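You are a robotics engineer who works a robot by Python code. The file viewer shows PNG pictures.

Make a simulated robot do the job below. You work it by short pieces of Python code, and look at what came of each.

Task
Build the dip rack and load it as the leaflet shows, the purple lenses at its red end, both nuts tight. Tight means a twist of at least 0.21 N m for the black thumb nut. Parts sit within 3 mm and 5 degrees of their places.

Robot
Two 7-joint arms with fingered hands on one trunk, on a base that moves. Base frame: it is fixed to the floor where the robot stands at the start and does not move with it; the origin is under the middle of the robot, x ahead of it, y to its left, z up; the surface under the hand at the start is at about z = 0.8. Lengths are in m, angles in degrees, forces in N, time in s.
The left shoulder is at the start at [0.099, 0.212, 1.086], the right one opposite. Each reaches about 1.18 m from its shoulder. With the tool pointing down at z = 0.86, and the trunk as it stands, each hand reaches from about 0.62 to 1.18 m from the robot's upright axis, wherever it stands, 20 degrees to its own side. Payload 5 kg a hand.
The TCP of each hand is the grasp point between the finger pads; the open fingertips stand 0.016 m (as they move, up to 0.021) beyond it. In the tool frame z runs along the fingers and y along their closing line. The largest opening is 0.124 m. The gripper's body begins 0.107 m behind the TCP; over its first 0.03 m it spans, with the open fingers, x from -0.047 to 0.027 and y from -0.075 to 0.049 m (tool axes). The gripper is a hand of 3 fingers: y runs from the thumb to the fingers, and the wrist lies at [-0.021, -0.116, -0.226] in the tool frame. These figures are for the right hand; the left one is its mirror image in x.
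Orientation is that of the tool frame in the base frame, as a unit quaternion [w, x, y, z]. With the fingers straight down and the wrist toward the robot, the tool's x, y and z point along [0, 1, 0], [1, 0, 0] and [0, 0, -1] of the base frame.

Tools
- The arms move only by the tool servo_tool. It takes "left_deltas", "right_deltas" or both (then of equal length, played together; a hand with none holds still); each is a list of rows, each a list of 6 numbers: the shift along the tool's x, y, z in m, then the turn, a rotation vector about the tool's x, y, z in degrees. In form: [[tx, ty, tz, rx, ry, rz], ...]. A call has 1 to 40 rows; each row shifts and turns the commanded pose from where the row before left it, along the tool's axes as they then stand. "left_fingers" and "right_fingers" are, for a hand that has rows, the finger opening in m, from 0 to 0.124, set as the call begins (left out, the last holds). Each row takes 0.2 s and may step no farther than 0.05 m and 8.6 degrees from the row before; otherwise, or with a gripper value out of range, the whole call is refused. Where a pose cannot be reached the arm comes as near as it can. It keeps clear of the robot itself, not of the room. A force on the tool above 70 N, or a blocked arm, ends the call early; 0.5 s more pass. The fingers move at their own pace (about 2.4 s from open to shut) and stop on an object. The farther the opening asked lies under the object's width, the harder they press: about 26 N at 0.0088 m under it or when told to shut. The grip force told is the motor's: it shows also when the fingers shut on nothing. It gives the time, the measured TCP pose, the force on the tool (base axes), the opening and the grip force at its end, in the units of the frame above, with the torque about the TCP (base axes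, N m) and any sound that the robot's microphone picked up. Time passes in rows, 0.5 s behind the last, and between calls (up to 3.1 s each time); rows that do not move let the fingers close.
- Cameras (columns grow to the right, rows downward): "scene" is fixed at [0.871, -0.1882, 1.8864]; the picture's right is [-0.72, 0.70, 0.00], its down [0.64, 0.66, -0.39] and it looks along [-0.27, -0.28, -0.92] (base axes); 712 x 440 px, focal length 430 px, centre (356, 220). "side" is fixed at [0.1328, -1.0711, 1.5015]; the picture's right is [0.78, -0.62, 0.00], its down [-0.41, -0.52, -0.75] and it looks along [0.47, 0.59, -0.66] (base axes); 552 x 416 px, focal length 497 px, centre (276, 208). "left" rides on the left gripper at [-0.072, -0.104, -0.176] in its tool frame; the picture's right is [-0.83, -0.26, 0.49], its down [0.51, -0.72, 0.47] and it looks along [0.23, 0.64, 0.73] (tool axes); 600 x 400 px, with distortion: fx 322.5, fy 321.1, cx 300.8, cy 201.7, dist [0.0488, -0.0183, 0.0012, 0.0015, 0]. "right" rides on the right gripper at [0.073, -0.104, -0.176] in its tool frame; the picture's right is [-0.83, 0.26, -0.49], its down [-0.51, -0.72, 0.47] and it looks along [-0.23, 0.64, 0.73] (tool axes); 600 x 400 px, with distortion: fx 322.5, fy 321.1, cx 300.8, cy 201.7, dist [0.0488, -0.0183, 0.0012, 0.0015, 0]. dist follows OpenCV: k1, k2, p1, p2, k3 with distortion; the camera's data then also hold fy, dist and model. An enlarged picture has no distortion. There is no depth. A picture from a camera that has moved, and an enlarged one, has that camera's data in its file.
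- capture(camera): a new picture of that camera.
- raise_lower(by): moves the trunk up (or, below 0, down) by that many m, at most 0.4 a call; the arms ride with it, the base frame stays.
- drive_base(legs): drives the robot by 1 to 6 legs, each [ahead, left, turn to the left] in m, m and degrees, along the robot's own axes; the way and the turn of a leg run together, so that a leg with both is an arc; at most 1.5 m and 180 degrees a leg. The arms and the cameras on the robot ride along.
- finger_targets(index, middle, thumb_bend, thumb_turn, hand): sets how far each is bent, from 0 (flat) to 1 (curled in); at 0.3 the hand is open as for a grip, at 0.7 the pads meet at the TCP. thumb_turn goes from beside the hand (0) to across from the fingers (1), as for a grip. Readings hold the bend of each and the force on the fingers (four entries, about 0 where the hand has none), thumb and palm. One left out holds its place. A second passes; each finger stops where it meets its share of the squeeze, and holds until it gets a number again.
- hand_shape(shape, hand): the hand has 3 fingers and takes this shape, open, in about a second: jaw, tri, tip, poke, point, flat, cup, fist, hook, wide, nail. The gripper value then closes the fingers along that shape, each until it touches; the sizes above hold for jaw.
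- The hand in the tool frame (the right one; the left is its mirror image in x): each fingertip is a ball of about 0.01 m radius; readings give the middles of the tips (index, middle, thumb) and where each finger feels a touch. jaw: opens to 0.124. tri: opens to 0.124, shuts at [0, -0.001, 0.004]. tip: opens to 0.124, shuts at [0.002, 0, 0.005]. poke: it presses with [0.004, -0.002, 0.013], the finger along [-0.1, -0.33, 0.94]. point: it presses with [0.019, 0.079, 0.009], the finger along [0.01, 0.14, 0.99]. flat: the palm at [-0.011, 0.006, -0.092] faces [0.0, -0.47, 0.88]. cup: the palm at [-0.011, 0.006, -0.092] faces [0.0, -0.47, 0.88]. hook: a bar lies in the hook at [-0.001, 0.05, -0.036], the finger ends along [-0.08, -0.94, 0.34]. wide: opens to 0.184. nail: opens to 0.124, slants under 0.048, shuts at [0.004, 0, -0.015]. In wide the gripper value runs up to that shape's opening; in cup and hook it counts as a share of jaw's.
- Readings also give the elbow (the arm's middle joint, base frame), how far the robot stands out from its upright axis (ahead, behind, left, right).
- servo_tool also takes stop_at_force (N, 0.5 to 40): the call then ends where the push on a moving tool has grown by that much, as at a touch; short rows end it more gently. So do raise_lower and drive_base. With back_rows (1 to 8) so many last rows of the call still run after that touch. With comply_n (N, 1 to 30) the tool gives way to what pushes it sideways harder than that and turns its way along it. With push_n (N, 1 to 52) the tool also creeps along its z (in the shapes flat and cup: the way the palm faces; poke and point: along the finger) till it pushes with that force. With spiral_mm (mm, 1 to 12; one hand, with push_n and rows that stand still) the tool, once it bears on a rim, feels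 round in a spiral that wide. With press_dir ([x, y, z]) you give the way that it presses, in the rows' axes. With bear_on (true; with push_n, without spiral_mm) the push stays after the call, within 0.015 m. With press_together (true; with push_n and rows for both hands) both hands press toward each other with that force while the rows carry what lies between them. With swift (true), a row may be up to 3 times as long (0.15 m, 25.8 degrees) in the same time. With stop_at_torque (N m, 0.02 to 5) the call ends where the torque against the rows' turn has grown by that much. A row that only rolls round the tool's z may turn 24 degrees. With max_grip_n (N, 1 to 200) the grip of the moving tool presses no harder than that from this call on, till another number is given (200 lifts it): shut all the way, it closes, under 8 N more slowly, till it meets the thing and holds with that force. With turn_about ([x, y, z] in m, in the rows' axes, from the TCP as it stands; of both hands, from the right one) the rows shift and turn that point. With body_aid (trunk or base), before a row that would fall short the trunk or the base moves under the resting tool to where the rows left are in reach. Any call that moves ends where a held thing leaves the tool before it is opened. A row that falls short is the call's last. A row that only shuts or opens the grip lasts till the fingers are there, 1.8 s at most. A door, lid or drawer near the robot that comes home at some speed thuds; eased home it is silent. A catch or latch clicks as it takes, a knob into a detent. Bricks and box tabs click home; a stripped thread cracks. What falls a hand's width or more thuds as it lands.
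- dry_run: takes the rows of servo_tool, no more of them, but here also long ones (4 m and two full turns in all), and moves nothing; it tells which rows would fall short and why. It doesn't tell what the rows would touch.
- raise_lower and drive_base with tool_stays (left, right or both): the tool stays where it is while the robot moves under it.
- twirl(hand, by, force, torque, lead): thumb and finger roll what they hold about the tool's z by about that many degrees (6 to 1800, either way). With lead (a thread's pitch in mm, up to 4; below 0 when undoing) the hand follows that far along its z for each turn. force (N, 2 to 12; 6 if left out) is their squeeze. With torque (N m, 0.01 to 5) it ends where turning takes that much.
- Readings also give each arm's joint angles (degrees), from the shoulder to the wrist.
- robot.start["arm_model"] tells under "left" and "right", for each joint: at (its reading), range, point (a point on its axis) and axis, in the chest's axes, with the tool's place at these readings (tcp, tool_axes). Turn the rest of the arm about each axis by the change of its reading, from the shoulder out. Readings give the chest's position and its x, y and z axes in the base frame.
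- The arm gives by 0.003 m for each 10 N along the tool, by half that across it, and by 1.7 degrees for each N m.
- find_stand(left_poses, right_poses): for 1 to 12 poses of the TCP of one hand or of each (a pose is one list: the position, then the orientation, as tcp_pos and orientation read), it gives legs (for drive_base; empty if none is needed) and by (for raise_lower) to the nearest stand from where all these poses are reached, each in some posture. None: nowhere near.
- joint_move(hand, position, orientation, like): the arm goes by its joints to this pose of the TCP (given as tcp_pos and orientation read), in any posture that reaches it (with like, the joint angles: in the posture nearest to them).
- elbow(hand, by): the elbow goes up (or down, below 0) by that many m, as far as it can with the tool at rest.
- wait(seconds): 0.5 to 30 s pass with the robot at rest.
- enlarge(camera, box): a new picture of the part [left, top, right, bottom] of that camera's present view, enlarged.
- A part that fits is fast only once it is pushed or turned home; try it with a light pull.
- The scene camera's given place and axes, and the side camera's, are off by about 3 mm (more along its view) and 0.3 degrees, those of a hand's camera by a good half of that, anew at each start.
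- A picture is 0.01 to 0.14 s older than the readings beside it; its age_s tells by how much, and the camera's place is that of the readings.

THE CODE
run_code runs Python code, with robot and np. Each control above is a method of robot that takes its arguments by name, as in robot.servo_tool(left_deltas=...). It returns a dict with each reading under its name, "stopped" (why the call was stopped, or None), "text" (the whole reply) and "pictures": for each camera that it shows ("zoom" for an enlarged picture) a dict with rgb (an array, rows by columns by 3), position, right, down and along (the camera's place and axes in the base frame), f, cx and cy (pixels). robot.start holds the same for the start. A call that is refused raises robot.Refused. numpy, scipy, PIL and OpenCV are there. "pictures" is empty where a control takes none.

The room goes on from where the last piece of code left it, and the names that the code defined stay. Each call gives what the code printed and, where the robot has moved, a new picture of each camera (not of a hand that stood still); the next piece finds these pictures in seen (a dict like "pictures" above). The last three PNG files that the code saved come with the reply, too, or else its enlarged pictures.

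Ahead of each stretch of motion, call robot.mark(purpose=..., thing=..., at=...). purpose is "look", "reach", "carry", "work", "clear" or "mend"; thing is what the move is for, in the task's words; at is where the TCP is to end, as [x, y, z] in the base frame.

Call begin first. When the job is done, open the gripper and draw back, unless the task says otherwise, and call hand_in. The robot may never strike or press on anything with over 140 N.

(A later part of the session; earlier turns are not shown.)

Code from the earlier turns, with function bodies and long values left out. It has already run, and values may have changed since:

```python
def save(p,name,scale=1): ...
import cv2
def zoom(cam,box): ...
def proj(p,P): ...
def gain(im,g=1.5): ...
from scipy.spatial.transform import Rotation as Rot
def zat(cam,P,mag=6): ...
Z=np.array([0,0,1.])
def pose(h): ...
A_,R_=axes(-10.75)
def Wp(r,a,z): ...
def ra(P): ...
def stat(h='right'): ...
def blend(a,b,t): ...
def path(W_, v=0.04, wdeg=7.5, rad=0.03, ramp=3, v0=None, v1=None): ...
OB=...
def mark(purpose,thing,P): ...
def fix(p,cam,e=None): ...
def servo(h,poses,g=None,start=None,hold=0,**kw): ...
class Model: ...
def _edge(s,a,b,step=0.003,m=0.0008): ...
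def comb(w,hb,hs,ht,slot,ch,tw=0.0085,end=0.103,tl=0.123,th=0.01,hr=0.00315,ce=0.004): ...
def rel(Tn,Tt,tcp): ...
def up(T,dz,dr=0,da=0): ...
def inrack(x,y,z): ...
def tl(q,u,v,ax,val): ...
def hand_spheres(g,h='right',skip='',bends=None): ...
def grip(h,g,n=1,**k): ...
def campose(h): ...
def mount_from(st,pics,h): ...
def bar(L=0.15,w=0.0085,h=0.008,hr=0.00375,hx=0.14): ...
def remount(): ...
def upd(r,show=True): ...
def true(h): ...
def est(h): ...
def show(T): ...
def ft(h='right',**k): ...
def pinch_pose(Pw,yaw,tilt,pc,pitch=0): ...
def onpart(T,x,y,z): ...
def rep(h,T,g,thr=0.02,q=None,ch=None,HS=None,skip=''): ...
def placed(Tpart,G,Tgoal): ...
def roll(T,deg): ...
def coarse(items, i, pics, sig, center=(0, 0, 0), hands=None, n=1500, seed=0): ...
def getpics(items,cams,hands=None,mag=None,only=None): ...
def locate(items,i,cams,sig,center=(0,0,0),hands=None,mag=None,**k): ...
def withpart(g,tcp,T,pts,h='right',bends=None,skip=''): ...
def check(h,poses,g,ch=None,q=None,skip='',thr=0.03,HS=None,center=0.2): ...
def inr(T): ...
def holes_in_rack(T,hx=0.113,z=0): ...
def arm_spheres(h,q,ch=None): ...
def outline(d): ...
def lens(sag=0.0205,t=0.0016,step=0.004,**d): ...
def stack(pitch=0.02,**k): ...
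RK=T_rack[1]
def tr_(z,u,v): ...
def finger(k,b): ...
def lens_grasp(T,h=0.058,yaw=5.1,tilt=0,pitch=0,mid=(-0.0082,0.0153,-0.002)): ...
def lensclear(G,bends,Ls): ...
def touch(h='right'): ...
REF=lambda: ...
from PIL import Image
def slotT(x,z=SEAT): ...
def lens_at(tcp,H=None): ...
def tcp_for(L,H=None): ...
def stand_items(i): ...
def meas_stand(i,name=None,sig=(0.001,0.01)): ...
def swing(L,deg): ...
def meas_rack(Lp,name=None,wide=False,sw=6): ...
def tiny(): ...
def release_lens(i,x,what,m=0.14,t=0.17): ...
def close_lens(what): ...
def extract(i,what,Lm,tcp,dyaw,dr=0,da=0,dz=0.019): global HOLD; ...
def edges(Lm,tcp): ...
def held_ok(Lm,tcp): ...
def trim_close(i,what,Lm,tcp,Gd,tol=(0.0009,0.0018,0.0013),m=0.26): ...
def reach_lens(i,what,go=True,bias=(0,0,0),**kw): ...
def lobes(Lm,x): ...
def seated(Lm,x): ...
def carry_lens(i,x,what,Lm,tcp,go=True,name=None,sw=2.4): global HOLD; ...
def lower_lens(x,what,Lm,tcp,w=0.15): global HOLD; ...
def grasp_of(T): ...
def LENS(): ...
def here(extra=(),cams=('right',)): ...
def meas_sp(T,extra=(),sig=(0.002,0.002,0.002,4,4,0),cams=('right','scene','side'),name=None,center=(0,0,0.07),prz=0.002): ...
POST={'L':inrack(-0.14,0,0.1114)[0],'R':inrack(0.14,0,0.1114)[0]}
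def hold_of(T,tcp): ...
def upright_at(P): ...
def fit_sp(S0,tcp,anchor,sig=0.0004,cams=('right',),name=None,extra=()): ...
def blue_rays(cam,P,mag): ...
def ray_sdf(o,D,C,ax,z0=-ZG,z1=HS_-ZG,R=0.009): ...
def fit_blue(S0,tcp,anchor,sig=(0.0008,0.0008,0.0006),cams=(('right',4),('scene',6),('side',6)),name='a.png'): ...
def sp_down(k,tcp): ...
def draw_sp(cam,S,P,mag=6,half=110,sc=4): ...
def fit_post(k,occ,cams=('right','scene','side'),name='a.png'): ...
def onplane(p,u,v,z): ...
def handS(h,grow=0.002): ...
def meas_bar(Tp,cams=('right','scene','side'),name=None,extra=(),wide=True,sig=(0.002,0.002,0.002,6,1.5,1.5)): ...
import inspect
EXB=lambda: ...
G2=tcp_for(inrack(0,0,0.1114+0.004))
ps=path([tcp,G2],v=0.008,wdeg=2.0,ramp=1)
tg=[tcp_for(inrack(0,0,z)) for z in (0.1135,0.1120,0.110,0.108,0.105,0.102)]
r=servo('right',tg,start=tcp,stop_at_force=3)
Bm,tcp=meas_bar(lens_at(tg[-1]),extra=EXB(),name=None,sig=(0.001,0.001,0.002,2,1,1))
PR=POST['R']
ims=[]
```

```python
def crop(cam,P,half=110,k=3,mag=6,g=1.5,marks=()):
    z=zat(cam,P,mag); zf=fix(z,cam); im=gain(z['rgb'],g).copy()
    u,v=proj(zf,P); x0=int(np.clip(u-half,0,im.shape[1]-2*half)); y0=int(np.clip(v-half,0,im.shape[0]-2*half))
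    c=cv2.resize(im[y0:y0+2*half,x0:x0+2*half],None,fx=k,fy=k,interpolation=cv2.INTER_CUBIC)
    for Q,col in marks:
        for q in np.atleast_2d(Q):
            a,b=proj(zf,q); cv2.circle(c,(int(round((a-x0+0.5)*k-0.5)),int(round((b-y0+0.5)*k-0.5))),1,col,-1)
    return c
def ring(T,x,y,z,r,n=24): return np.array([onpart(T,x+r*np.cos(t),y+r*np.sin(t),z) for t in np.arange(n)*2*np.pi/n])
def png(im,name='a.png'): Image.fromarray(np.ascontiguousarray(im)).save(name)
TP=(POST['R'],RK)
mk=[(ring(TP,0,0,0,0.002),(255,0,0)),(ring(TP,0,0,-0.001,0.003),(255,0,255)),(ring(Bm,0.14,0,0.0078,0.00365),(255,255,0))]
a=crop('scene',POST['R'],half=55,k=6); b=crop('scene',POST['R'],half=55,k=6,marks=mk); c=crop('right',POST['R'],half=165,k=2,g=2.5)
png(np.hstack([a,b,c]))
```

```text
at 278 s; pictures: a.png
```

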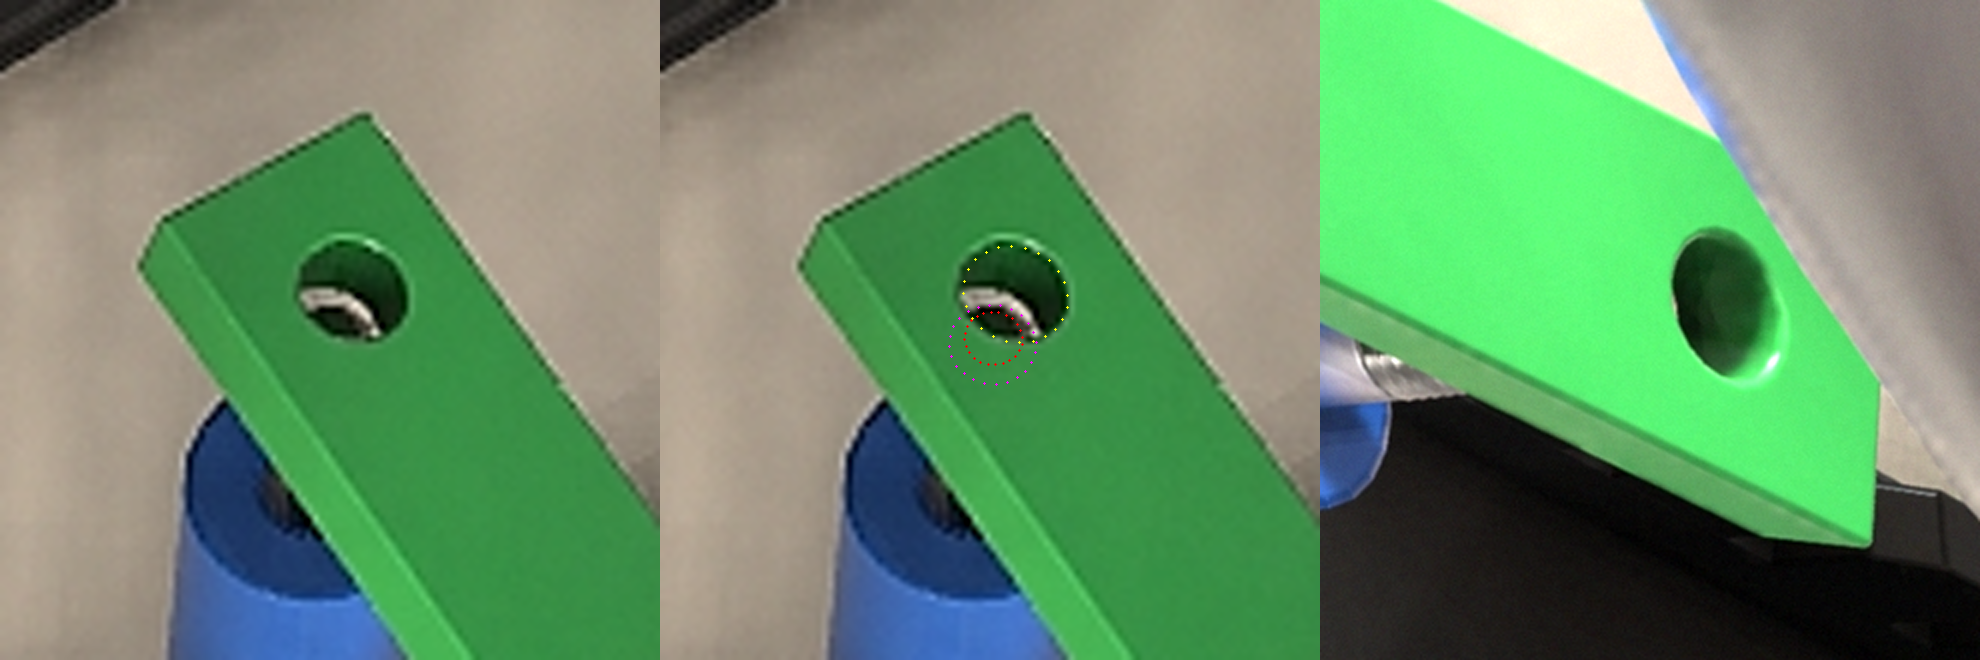

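```python
def barpose(PLh,PRh,roll=0):
    x=PRh-PLh; x/=np.linalg.norm(x); y=np.cross(Z,x); y/=np.linalg.norm(y); z=np.cross(x,y); R=np.stack([x,y,z],1)@Rot.from_euler('x',roll,degrees=True).as_matrix()
    return (PLh+PRh)/2,R
HOLD=hold_of(Bm,tcp)
Bt=barpose(POST['L']-Z*0.007,POST['R']+Z*0.002,roll=1)
G2=tcp_for(Bt); print(show(tcp),'->',show(G2))
ps=[tcp_for(blend(Bm,Bt,t)) for t in (0.12,0.32,0.55,0.78,0.93,1)]
check('right',ps,0.011,center=0,thr=0.015)
mark('mend','green bar',G2[0])
r=servo('right',ps,start=tcp,stop_at_force=4); print(r['stopped']); stat()
Bm,tcp=meas_bar(Bt,extra=EXB(),name=None,sig=(0.001,0.001,0.002,3,1,1))
print(inr(Bm))
for s in(-1,1): print((ra(onpart(Bm,0.14*s,0,0))*1000).round(1))
mk=[(ring(TP,0,0,0,0.002),(255,0,0)),(ring(TP,0,0,-0.001,0.003),(255,0,255)),(ring(Bm,0.14,0,0.0078,0.00365),(255,255,0))]
a=crop('scene',POST['R'],half=55,k=6,marks=mk); b=crop('right',POST['L'],half=165,k=2); c=crop('right',POST['R'],half=165,k=2,g=2.5)
png(np.hstack([a,b,c]))
```

```text
raz [  3.    1.6 909.7] ang [1.41 1.81 2.99] -> raz [  3.    0.8 917. ] ang [1.31 8.46 5.83]
6 rows; ik err 0.0001 margin (27, 0, array([136.,  27., -96., 117.,  64., -82.,  93.])) end [136.  28. -93. 114.  70. -80.  89.] {'lenses': (-8, 'm', 0)}
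t 279.2 stopped: None | right joints allow a turn about the tool's z of: [130.0, -230.0]
None
right raz [0.0024 0.0015 0.9164] ang [1.82 8.53 5.94] F [-1.6 -0.  -1.2] M [-0.01, 0.04, -0.03] gap 0.01 grip 8.4 
   q [135.4, 28.4, -93.0, 114.1, 70.1, -80.3, 88.8] bend [0.74, 1.0, 0.5, 1.0] ff [7.4, 0.1, 0.1, 0.0, 7.7, 0.1] 
   tips [[0.0062, 0.0128, -0.0151], [-0.0128, -0.0032, -0.0708], [0.0037, -0.0194, -0.0169]] nail
coarse raz [ -0.31  -1.63 916.41] mm  yaw 0.05 pitch -6.92 roll 2.84
raz [  0.22  -1.38 917.28] mm  yaw -0.02 pitch -6.65 roll 2.58 {'right': 107, 'scene': 156, 'side': 0} res 0.07
centre in tool [ 3.7 -2.2 -4.2] x axis [-0.9765 -0.0476 -0.2103] z axis [ 0.216 -0.188 -0.958] true raz [  2.9   0.  916.4] ang [1.76 8.52 5.83]
rack xyz [  0.01  -0.58 107.18] yaw -0.17 pitch -6.65 roll 2.58
[-138.8   -1.3  901.1]
[139.3  -1.4 933.5]
at 279 s; pictures: scene, right, side, a.png
```

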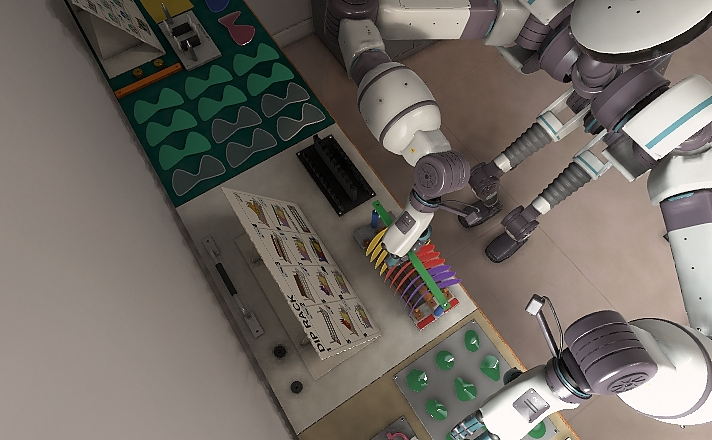

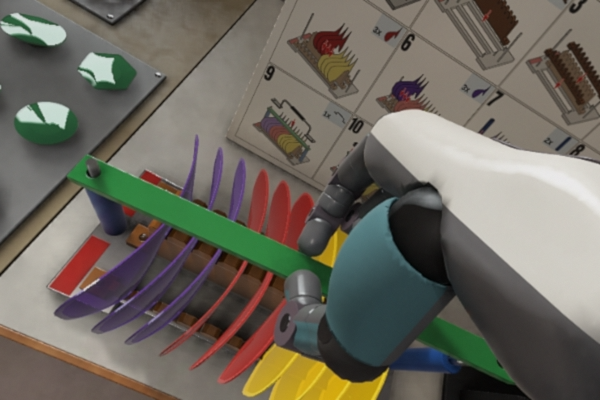

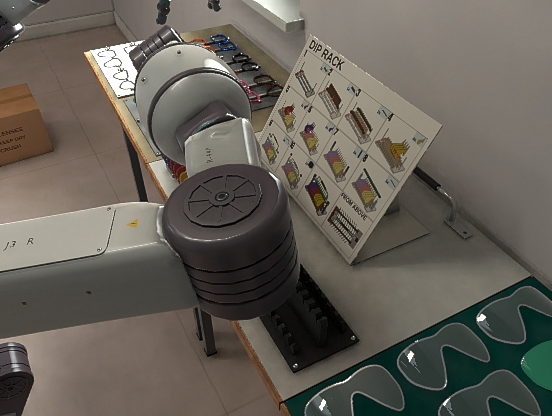

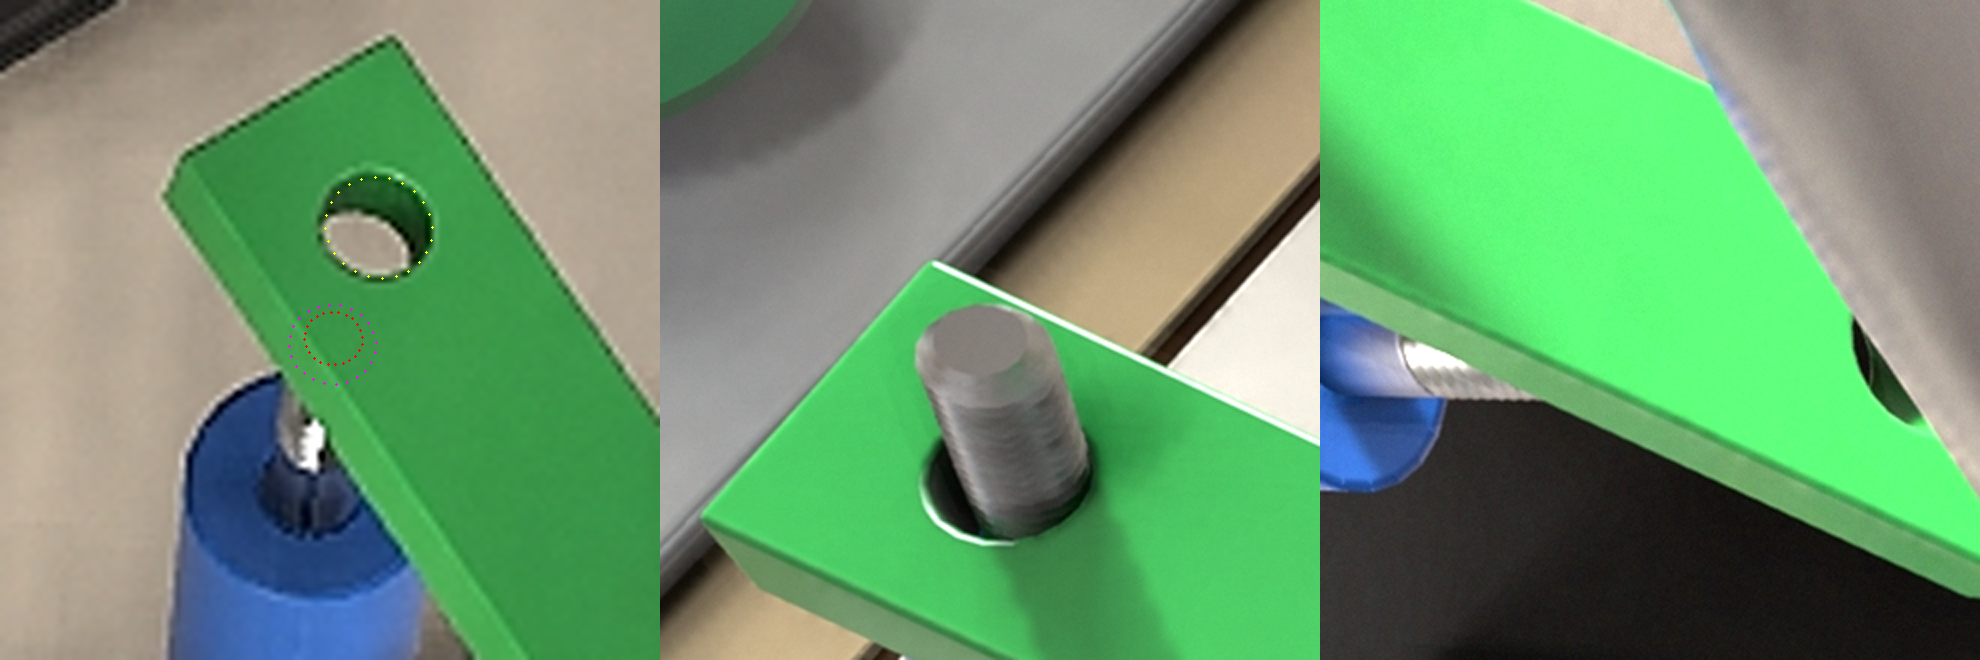

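```python
HOLD=hold_of(Bm,tcp)
def barLR(PL_,aR,zR,roll):
    l=ra(PL_); dx=np.sqrt(0.28**2-(zR-l[2])**2-(aR-l[1])**2); return barpose(PL_,Wp(l[0]+dx,aR,zR),roll)
PLh=onpart(Bm,-0.14,0,0)-R_*0.0001
Bt=barLR(PLh,-0.0004,0.9235,1.5); print(inr(Bt),(ra(onpart(Bt,0.14,0,0))*1000).round(1))
G2=tcp_for(Bt); print(show(tcp),'->',show(G2))
ps=[tcp_for(blend(Bm,Bt,t)) for t in (0.15,0.4,0.65,0.87,1)]
r=servo('right',ps,start=tcp,stop_at_force=4,hold=2); print(r['stopped']); stat()
Bm,tcp=meas_bar(Bt,extra=EXB(),name=None,sig=(0.001,0.001,0.002,3,1,1))
print(inr(Bm))
for s in(-1,1): print((ra(onpart(Bm,0.14*s,0,0))*1000).round(1))
def barpic():
    mk=[(ring(TP,0,0,0,0.002),(255,0,0)),(ring(TP,0,0,-0.001,0.003),(255,0,255)),(ring(Bm,0.14,0,0.0078,0.00365),(255,255,0))]
    a=crop('scene',POST['R'],half=55,k=6,marks=mk); b=crop('right',POST['L'],half=165,k=2); c=crop('right',POST['R'],half=165,k=2,g=2.5)
    png(np.hstack([a,b,c]))
barpic()
```

```text
rack xyz [  0.41  -0.07 102.18] yaw 0.04 pitch -4.60 roll 1.50 [140.2  -0.4 923.5]
raz [  2.9   0.  916.4] ang [1.76 8.52 5.83] -> raz [  3.3   0.5 911.3] ang [2.19 9.52 7.95]
t 280.8 stopped: None | right joints allow a turn about the tool's z of: [130.0, -230.0]
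None
right raz [0.004  0.0016 0.9102] ang [1.89 9.76 8.06] F [0.3 0.8 0.5] M [-0.04, -0.02, 0.01] gap 0.01 grip 8.2 
   q [134.1, 29.2, -92.4, 113.9, 70.7, -78.9, 88.6] bend [0.74, 1.0, 0.5, 1.0] ff [7.4, 0.1, 0.0, 0.1, 7.7, 0.0] 
   tips [[0.0062, 0.0128, -0.0151], [-0.0128, -0.0032, -0.0708], [0.0046, -0.0189, -0.0161]] nail
coarse raz [  0.3   -0.09 912.92] mm  yaw 0.42 pitch -4.68 roll 2.19
raz [  0.62  -0.47 912.2 ] mm  yaw 0.42 pitch -4.51 roll 0.83 {'right': 104, 'scene': 155, 'side': 0} res 0.06
centre in tool [ 3.3 -2.4 -4.5] x axis [-0.9773 -0.0366 -0.2088] z axis [ 0.212 -0.184 -0.96 ] true raz [  3.    1.1 911. ] ang [1.77 9.9  7.85]
rack xyz [  0.42   0.33 102.1 ] yaw 0.27 pitch -4.51 roll 0.83
[-138.9   -1.5  901.2]
[140.2   0.6 923.2]
at 281 s; pictures: scene, right, side, a.png
```

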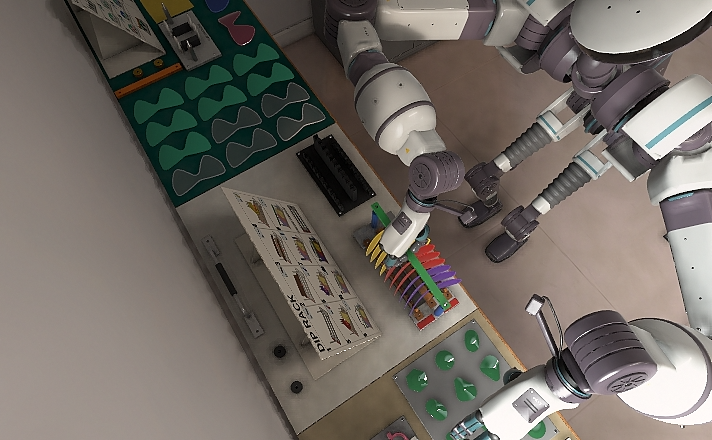

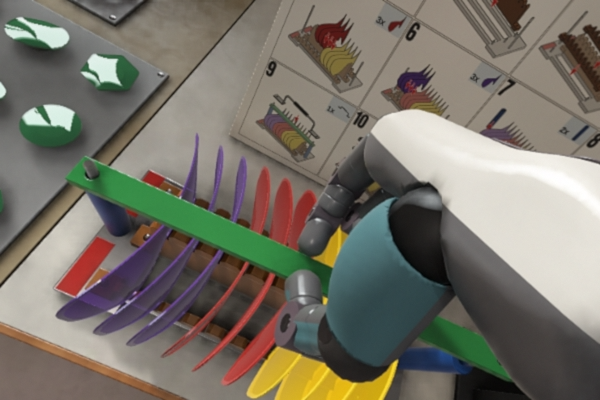

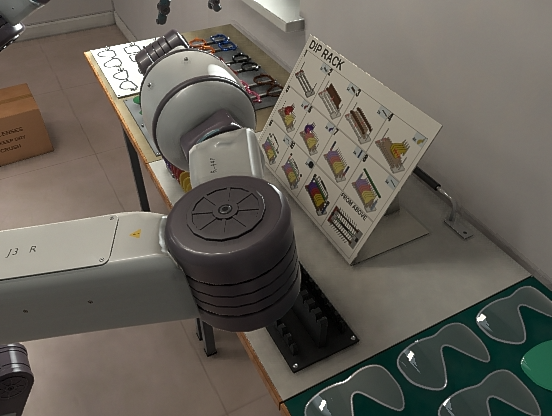

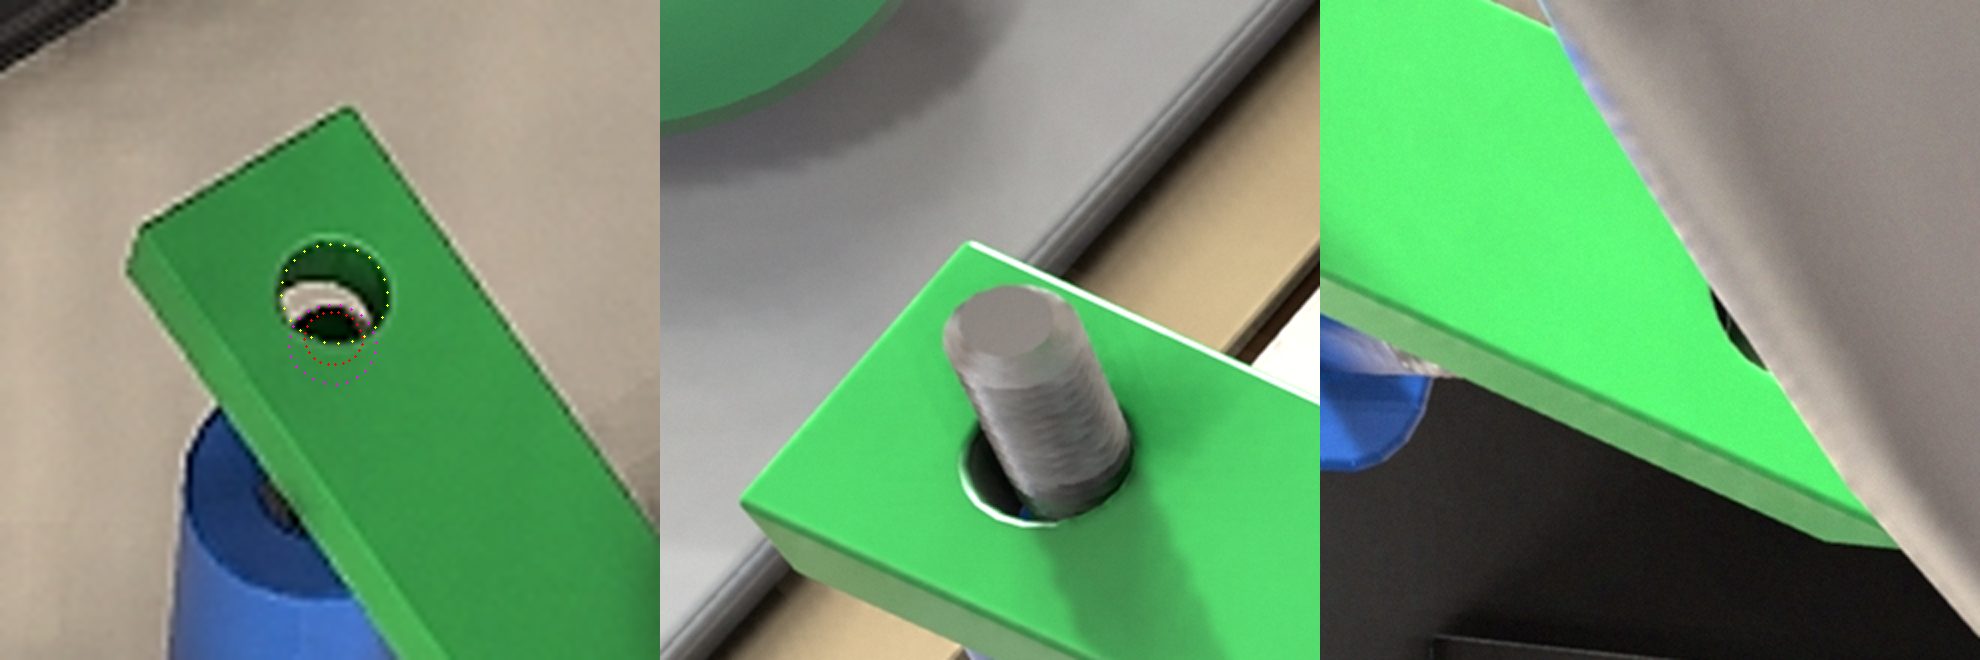

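```python
HOLD=hold_of(Bm,tcp)
PLh=onpart(Bm,-0.14,0,0)
tg=[tcp_for(barLR(PLh,-0.0005,z,0.8)) for z in (0.9230,0.9225,0.9205,0.918,0.915)]
for t in tg: print(show(t))
r=servo('right',tg,start=tcp,stop_at_force=3,hold=1); print(r['stopped']); stat()
Bm,tcp=meas_bar(lens_at(tg[-1]),extra=EXB(),name=None,sig=(0.001,0.001,0.002,3,1,1))
print(inr(Bm))
for s in(-1,1): print((ra(onpart(Bm,0.14*s,0,0))*1000).round(1))
barpic()
```

```text
raz [  3.    0.5 910.9] ang [1.56 9.93 7.89]
raz [  3.    0.5 910.6] ang [1.58 9.93 8.  ]
raz [  3.    0.5 909.6] ang [1.65 9.92 8.41]
raz [  3.1   0.5 908.3] ang [1.74 9.9  8.93]
raz [  3.2   0.5 906.8] ang [1.84 9.89 9.56]
t 282.5 stopped: stopped in row 6 (right hand): the force on the tool changed by as much as was asked; the commanded pose now lies on the row's line, as far along as the tool got | right joints allow a turn about the tool's z of: [130.0, -230.0] ; stopped in row 6 (right hand): the force on the tool changed by as much as was asked; the commanded pose now lies on the row's line, as far along as the tool got
stopped in row 6 (right hand): the force on the tool changed by as much as was asked; the commanded pose now lies on the row's line, as far along as the tool got
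right raz [ 0.0033 -0.0007  0.9076] ang [2.06 9.6  9.31] F [-0.2  0.4  0.1] M [-0.01, 0.02, -0.06] gap 0.0096 grip 8.2 
   q [133.5, 29.9, -92.2, 114.5, 69.9, -78.0, 89.1] bend [0.74, 1.0, 0.5, 1.0] ff [7.1, 0.0, 0.0, 0.1, 7.2, 0.0] 
   tips [[0.0051, 0.0138, -0.0143], [-0.0128, -0.0032, -0.0708], [0.0026, -0.0179, -0.0151]] nail
coarse raz [  0.47  -1.63 908.84] mm  yaw 0.29 pitch -3.82 roll -5.39
raz [  0.69  -1.08 909.98] mm  yaw 0.32 pitch -3.75 roll -3.16 {'right': 102, 'scene': 157, 'side': 0} res 0.08
centre in tool [ 3.7 -1.7 -4.3] x axis [-0.9756 -0.0418 -0.2155] z axis [ 0.219 -0.111 -0.969] true raz [  3.4   0.2 909. ] ang [2.11 9.69 9.05]
rack xyz [ 0.49 -0.28 99.88] yaw 0.17 pitch -3.75 roll -3.16
[-139.    -1.8  900.8]
[140.4  -0.3 919.1]
at 283 s; pictures: scene, side, a.png
```

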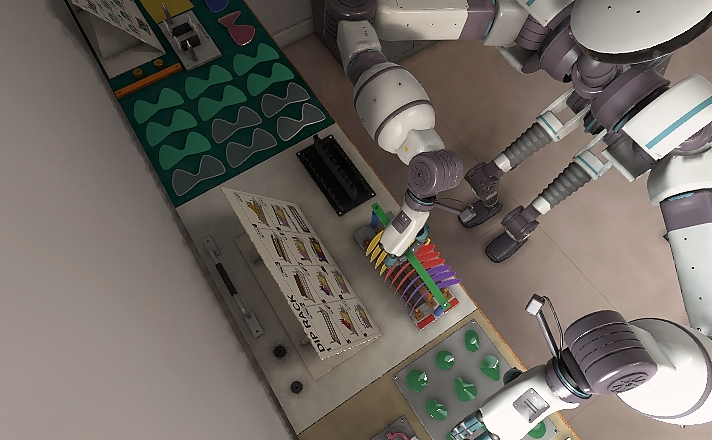

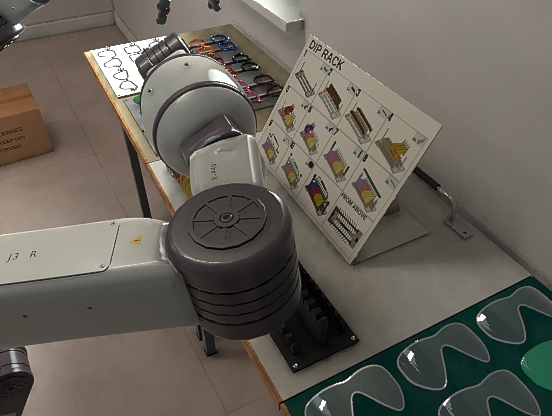

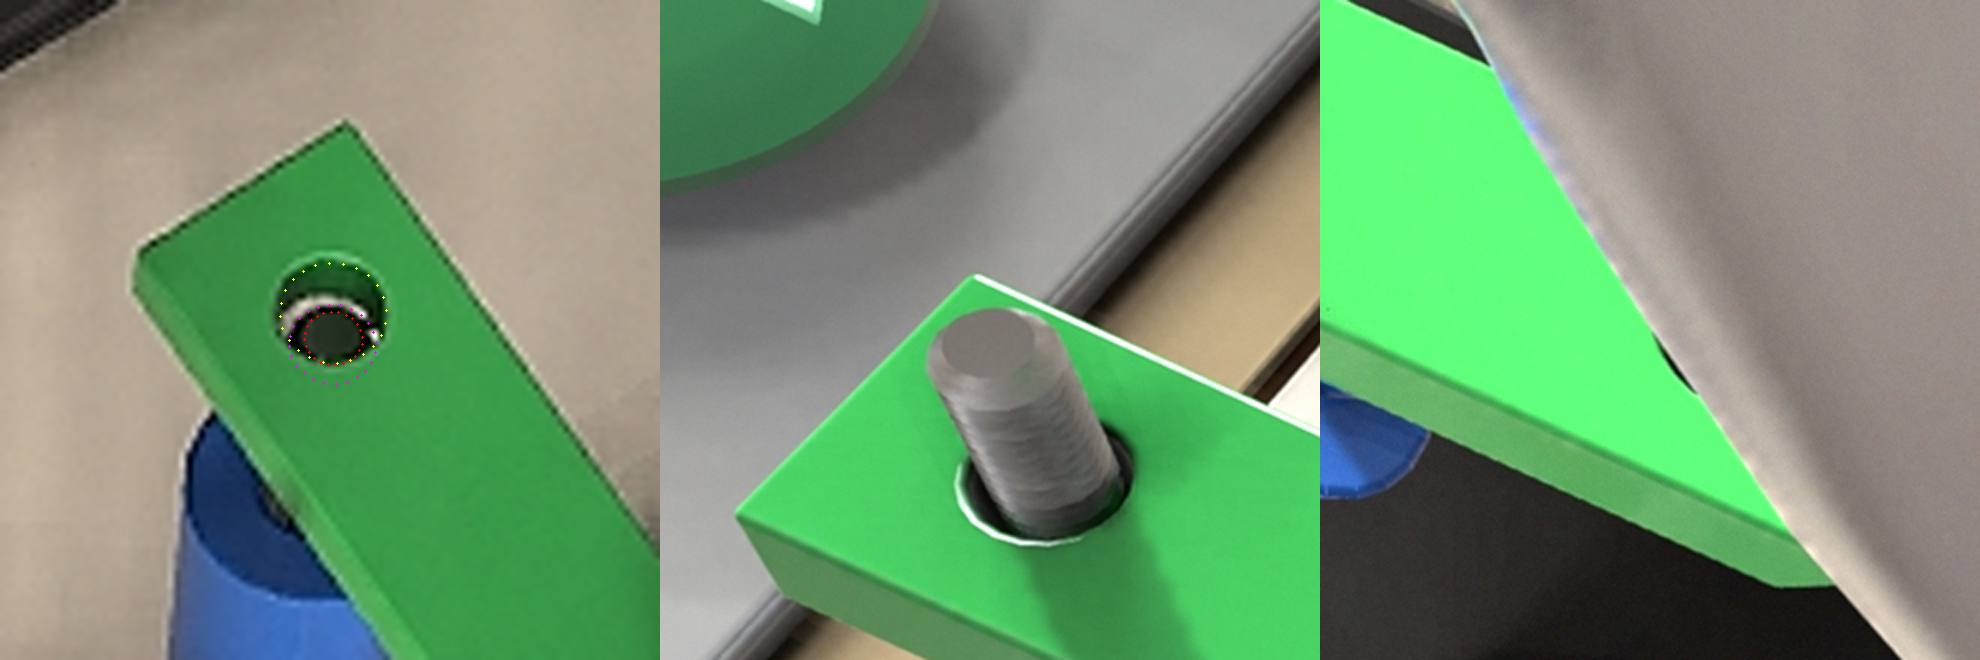

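```python
HOLD=hold_of(Bm,tcp)
PLh=Wp(-0.1395,-0.0013,0.9008)
mark('carry','green bar',tcp_for(barLR(PLh,-0.0004,0.901,0))[0])
tg=[tcp_for(barLR(PLh-R_*0.0003*min(1,k/3),-0.0004,z,ro)) for k,(z,ro) in enumerate(((0.917,-2.5),(0.914,-1.5),(0.910,-1),(0.906,-0.5),(0.903,0),(0.901,0)))]
for t in tg: print(show(t))
r=servo('right',tg,start=tcp,stop_at_force=4,hold=1); print(r['stopped']); stat()
Bm,tcp=meas_bar(lens_at(pose('right')),extra=EXB(),name=None,sig=(0.001,0.001,0.002,3,1,1))
print(inr(Bm))
for s in(-1,1): print((ra(onpart(Bm,0.14*s,0,0))*1000).round(1))
barpic()
```

```text
raz [  3.    0.4 907.9] ang [2.08 9.02 9.47]
raz [  2.9   0.4 906.4] ang [ 2.22  8.   10.06]
raz [  2.9   0.4 904.3] ang [ 2.35  7.47 10.87]
raz [  2.8   0.4 902.3] ang [ 2.47  6.94 11.67]
raz [  2.8   0.5 900.8] ang [ 2.54  6.42 12.27]
raz [  2.8   0.5 899.8] ang [ 2.59  6.4  12.68]
t 284.1 stopped: None | right joints allow a turn about the tool's z of: [100.0, -240.0]
None
right raz [0.0034 0.0001 0.899 ] ang [ 2.45  6.3  12.42] F [-0.8  0.6  1.9] M [0.0, 0.0, -0.05] gap 0.01 grip 7.8 
   q [131.7, 31.8, -92.2, 117.3, 64.6, -75.2, 91.9] bend [0.74, 1.0, 0.5, 1.0] ff [7.6, 0.0, 0.0, 0.0, 7.8, 0.0] 
   tips [[0.0051, 0.0138, -0.0143], [-0.0128, -0.0032, -0.0708], [0.0026, -0.0179, -0.0151]] nail
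coarse raz [  0.47  -0.82 900.76] mm  yaw 0.35 pitch -1.75 roll -1.46
raz [  0.37  -0.55 901.34] mm  yaw 0.38 pitch -1.82 roll -1.06 {'right': 99, 'scene': 148, 'side': 0} res 0.09
centre in tool [ 4.  -1.6 -3.9] x axis [-0.97   -0.0407 -0.2399] z axis [ 0.243 -0.091 -0.966] true raz [  3.2   0.7 900.5] ang [ 2.52  6.33 12.31]
rack xyz [ 0.17  0.25 91.24] yaw 0.23 pitch -1.82 roll -1.06
[-139.6   -1.5  896.9]
[140.3   0.4 905.8]
at 284 s; pictures: scene, right, side, a.png
```

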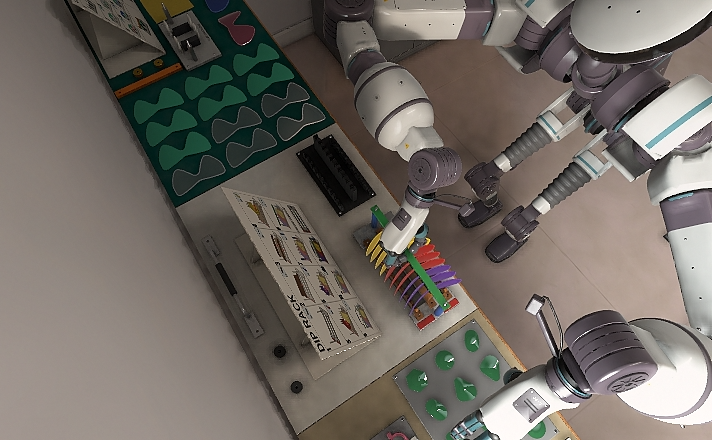

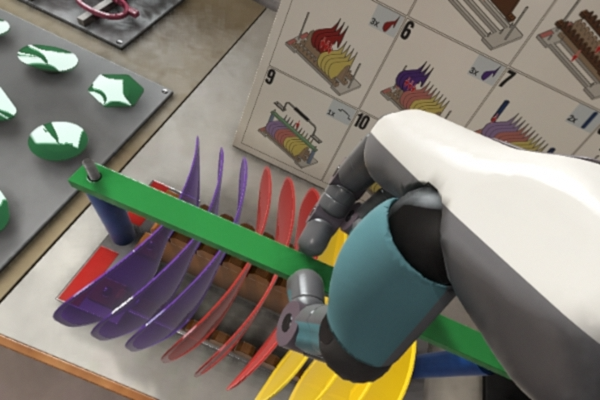

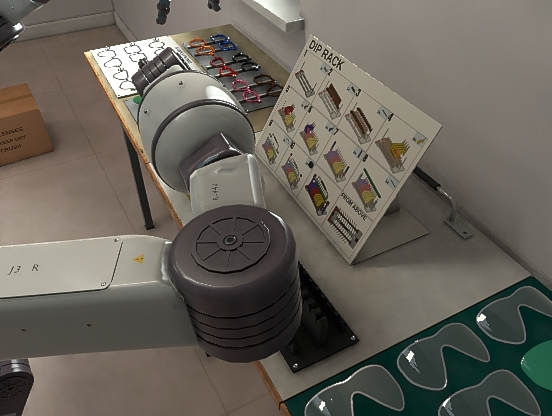

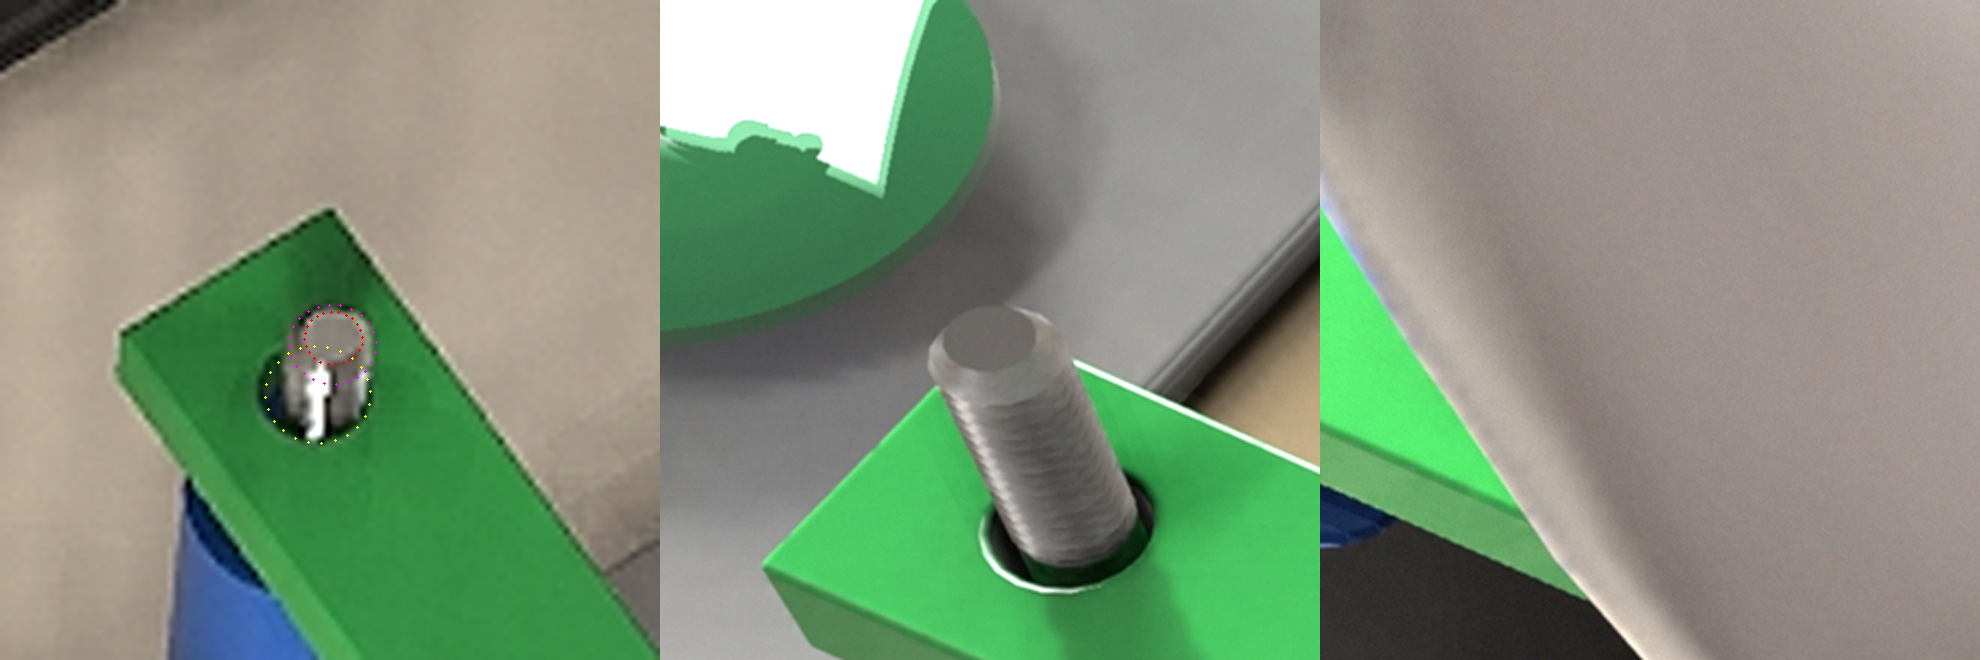

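```python
tg=[up(tcp,dz,0,da) for dz,da in((0,-0.0003),(-0.0003,-0.0005),(-0.001,-0.0005),(-0.002,-0.0005),(-0.003,-0.0005),(-0.0038,-0.0005))]
r=servo('right',tg,start=tcp,stop_at_force=3,hold=1); print(r['stopped']); stat()
Bm,tcp=meas_bar(up(Bm,-0.003),extra=EXB(),name=None,sig=(0.001,0.001,0.002,3,1.5,1))
print(inr(Bm))
for s in(-1,1): print((ra(onpart(Bm,0.14*s,0,0))*1000).round(1))
barpic()
```

```text
t 285.7 stopped: None | right joints allow a turn about the tool's z of: [100.0, -240.0]
None
right raz [0.0034 0.0008 0.8954] ang [ 2.52  6.07 12.69] F [-0.9  0.8 -0.1] M [0.0, 0.02, -0.05] gap 0.01 grip 7.9 
   q [131.3, 32.0, -92.3, 117.6, 63.8, -74.9, 92.4] bend [0.74, 1.0, 0.5, 1.0] ff [7.6, 0.1, 0.0, 0.0, 7.5, 0.0] 
   tips [[0.0051, 0.0138, -0.0143], [-0.0128, -0.0032, -0.0708], [0.0026, -0.0179, -0.0151]] nail
coarse raz [ -0.05  -1.84 895.54] mm  yaw 0.31 pitch -0.02 roll 0.47
raz [  0.16  -1.43 896.59] mm  yaw 0.33 pitch -0.06 roll 0.34 {'right': 103, 'scene': 150, 'side': 0} res 0.12
centre in tool [ 4.  -1.  -3.1] x axis [-0.9755 -0.0382 -0.2168] z axis [ 0.22  -0.111 -0.969] true raz [  3.4  -0.7 896.6] ang [ 2.52  6.06 12.7 ]
rack xyz [-0.04 -0.63 86.49] yaw 0.18 pitch -0.06 roll 0.34
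[-139.8   -2.2  896.4]
[140.2  -0.6 896.7]
at 286 s; pictures: scene, right, side, a.png
```

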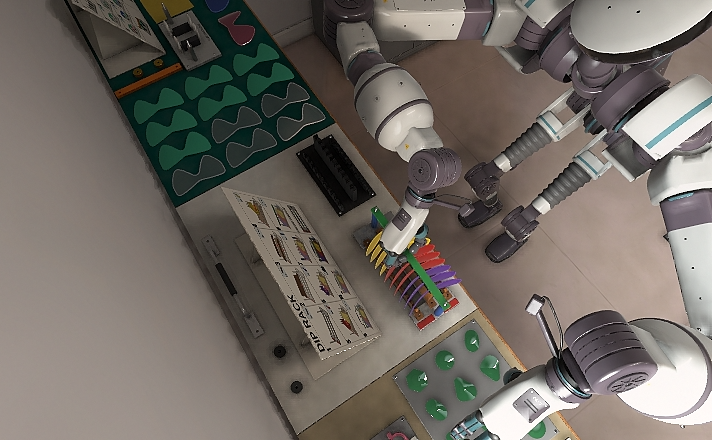

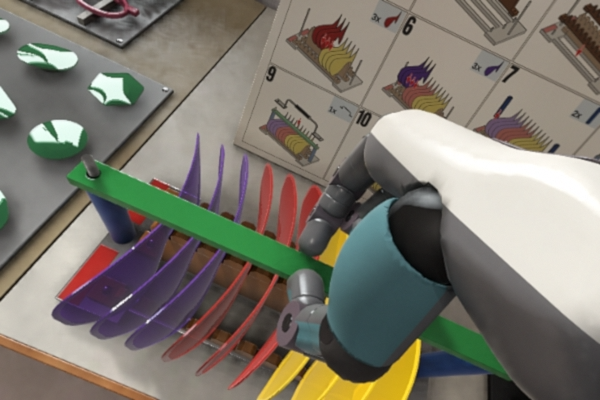

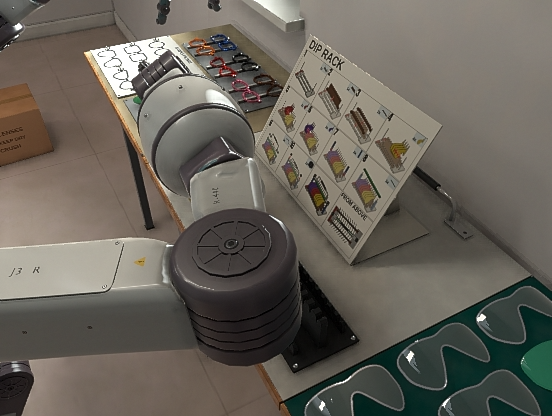

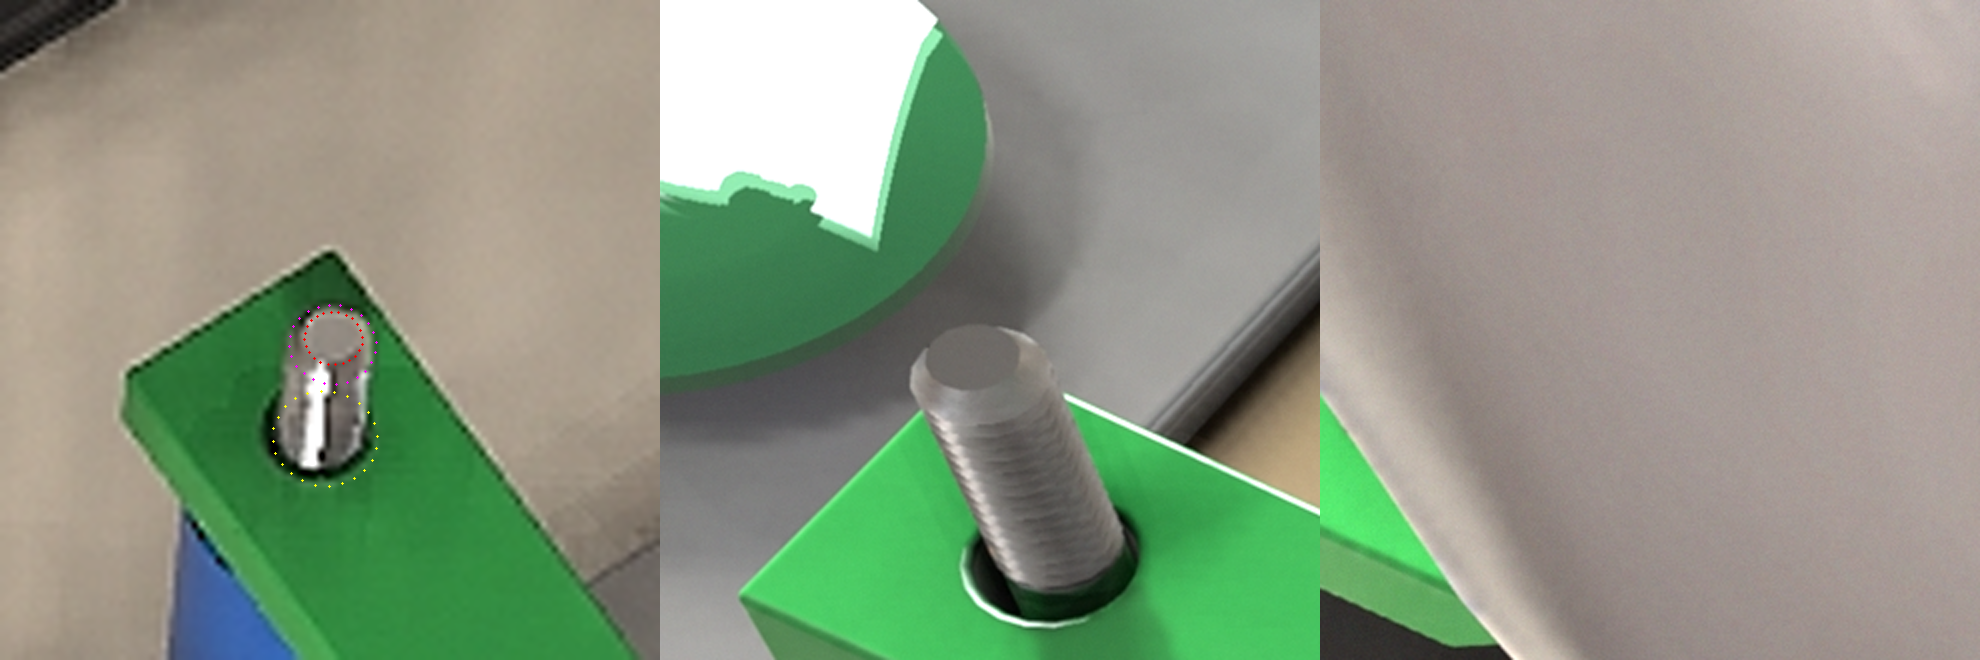

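```python
T_BAR=Bm
z1=zat('scene',Wp(0.205,0.396,0.83),3); z2=zat('side',Wp(0.28,0.396,0.83),5)
png(cv2.resize(gain(z1['rgb'],1.6),None,fx=2,fy=2,interpolation=cv2.INTER_CUBIC),'a.png')
png(cv2.resize(gain(z2['rgb'],1.6),None,fx=2,fy=2,interpolation=cv2.INTER_CUBIC),'b.png')
z3=zoom('right',[225,65,365,175]); png(cv2.resize(gain(z3['rgb'],1.6),None,fx=2,fy=2,interpolation=cv2.INTER_CUBIC),'c.png')
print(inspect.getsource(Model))
for k,v in OB.items(): print(k,v)
```

```text
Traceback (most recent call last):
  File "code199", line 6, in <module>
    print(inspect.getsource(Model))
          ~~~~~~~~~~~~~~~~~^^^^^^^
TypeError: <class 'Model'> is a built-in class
at 286 s; pictures: a.png, b.png, c.png
```

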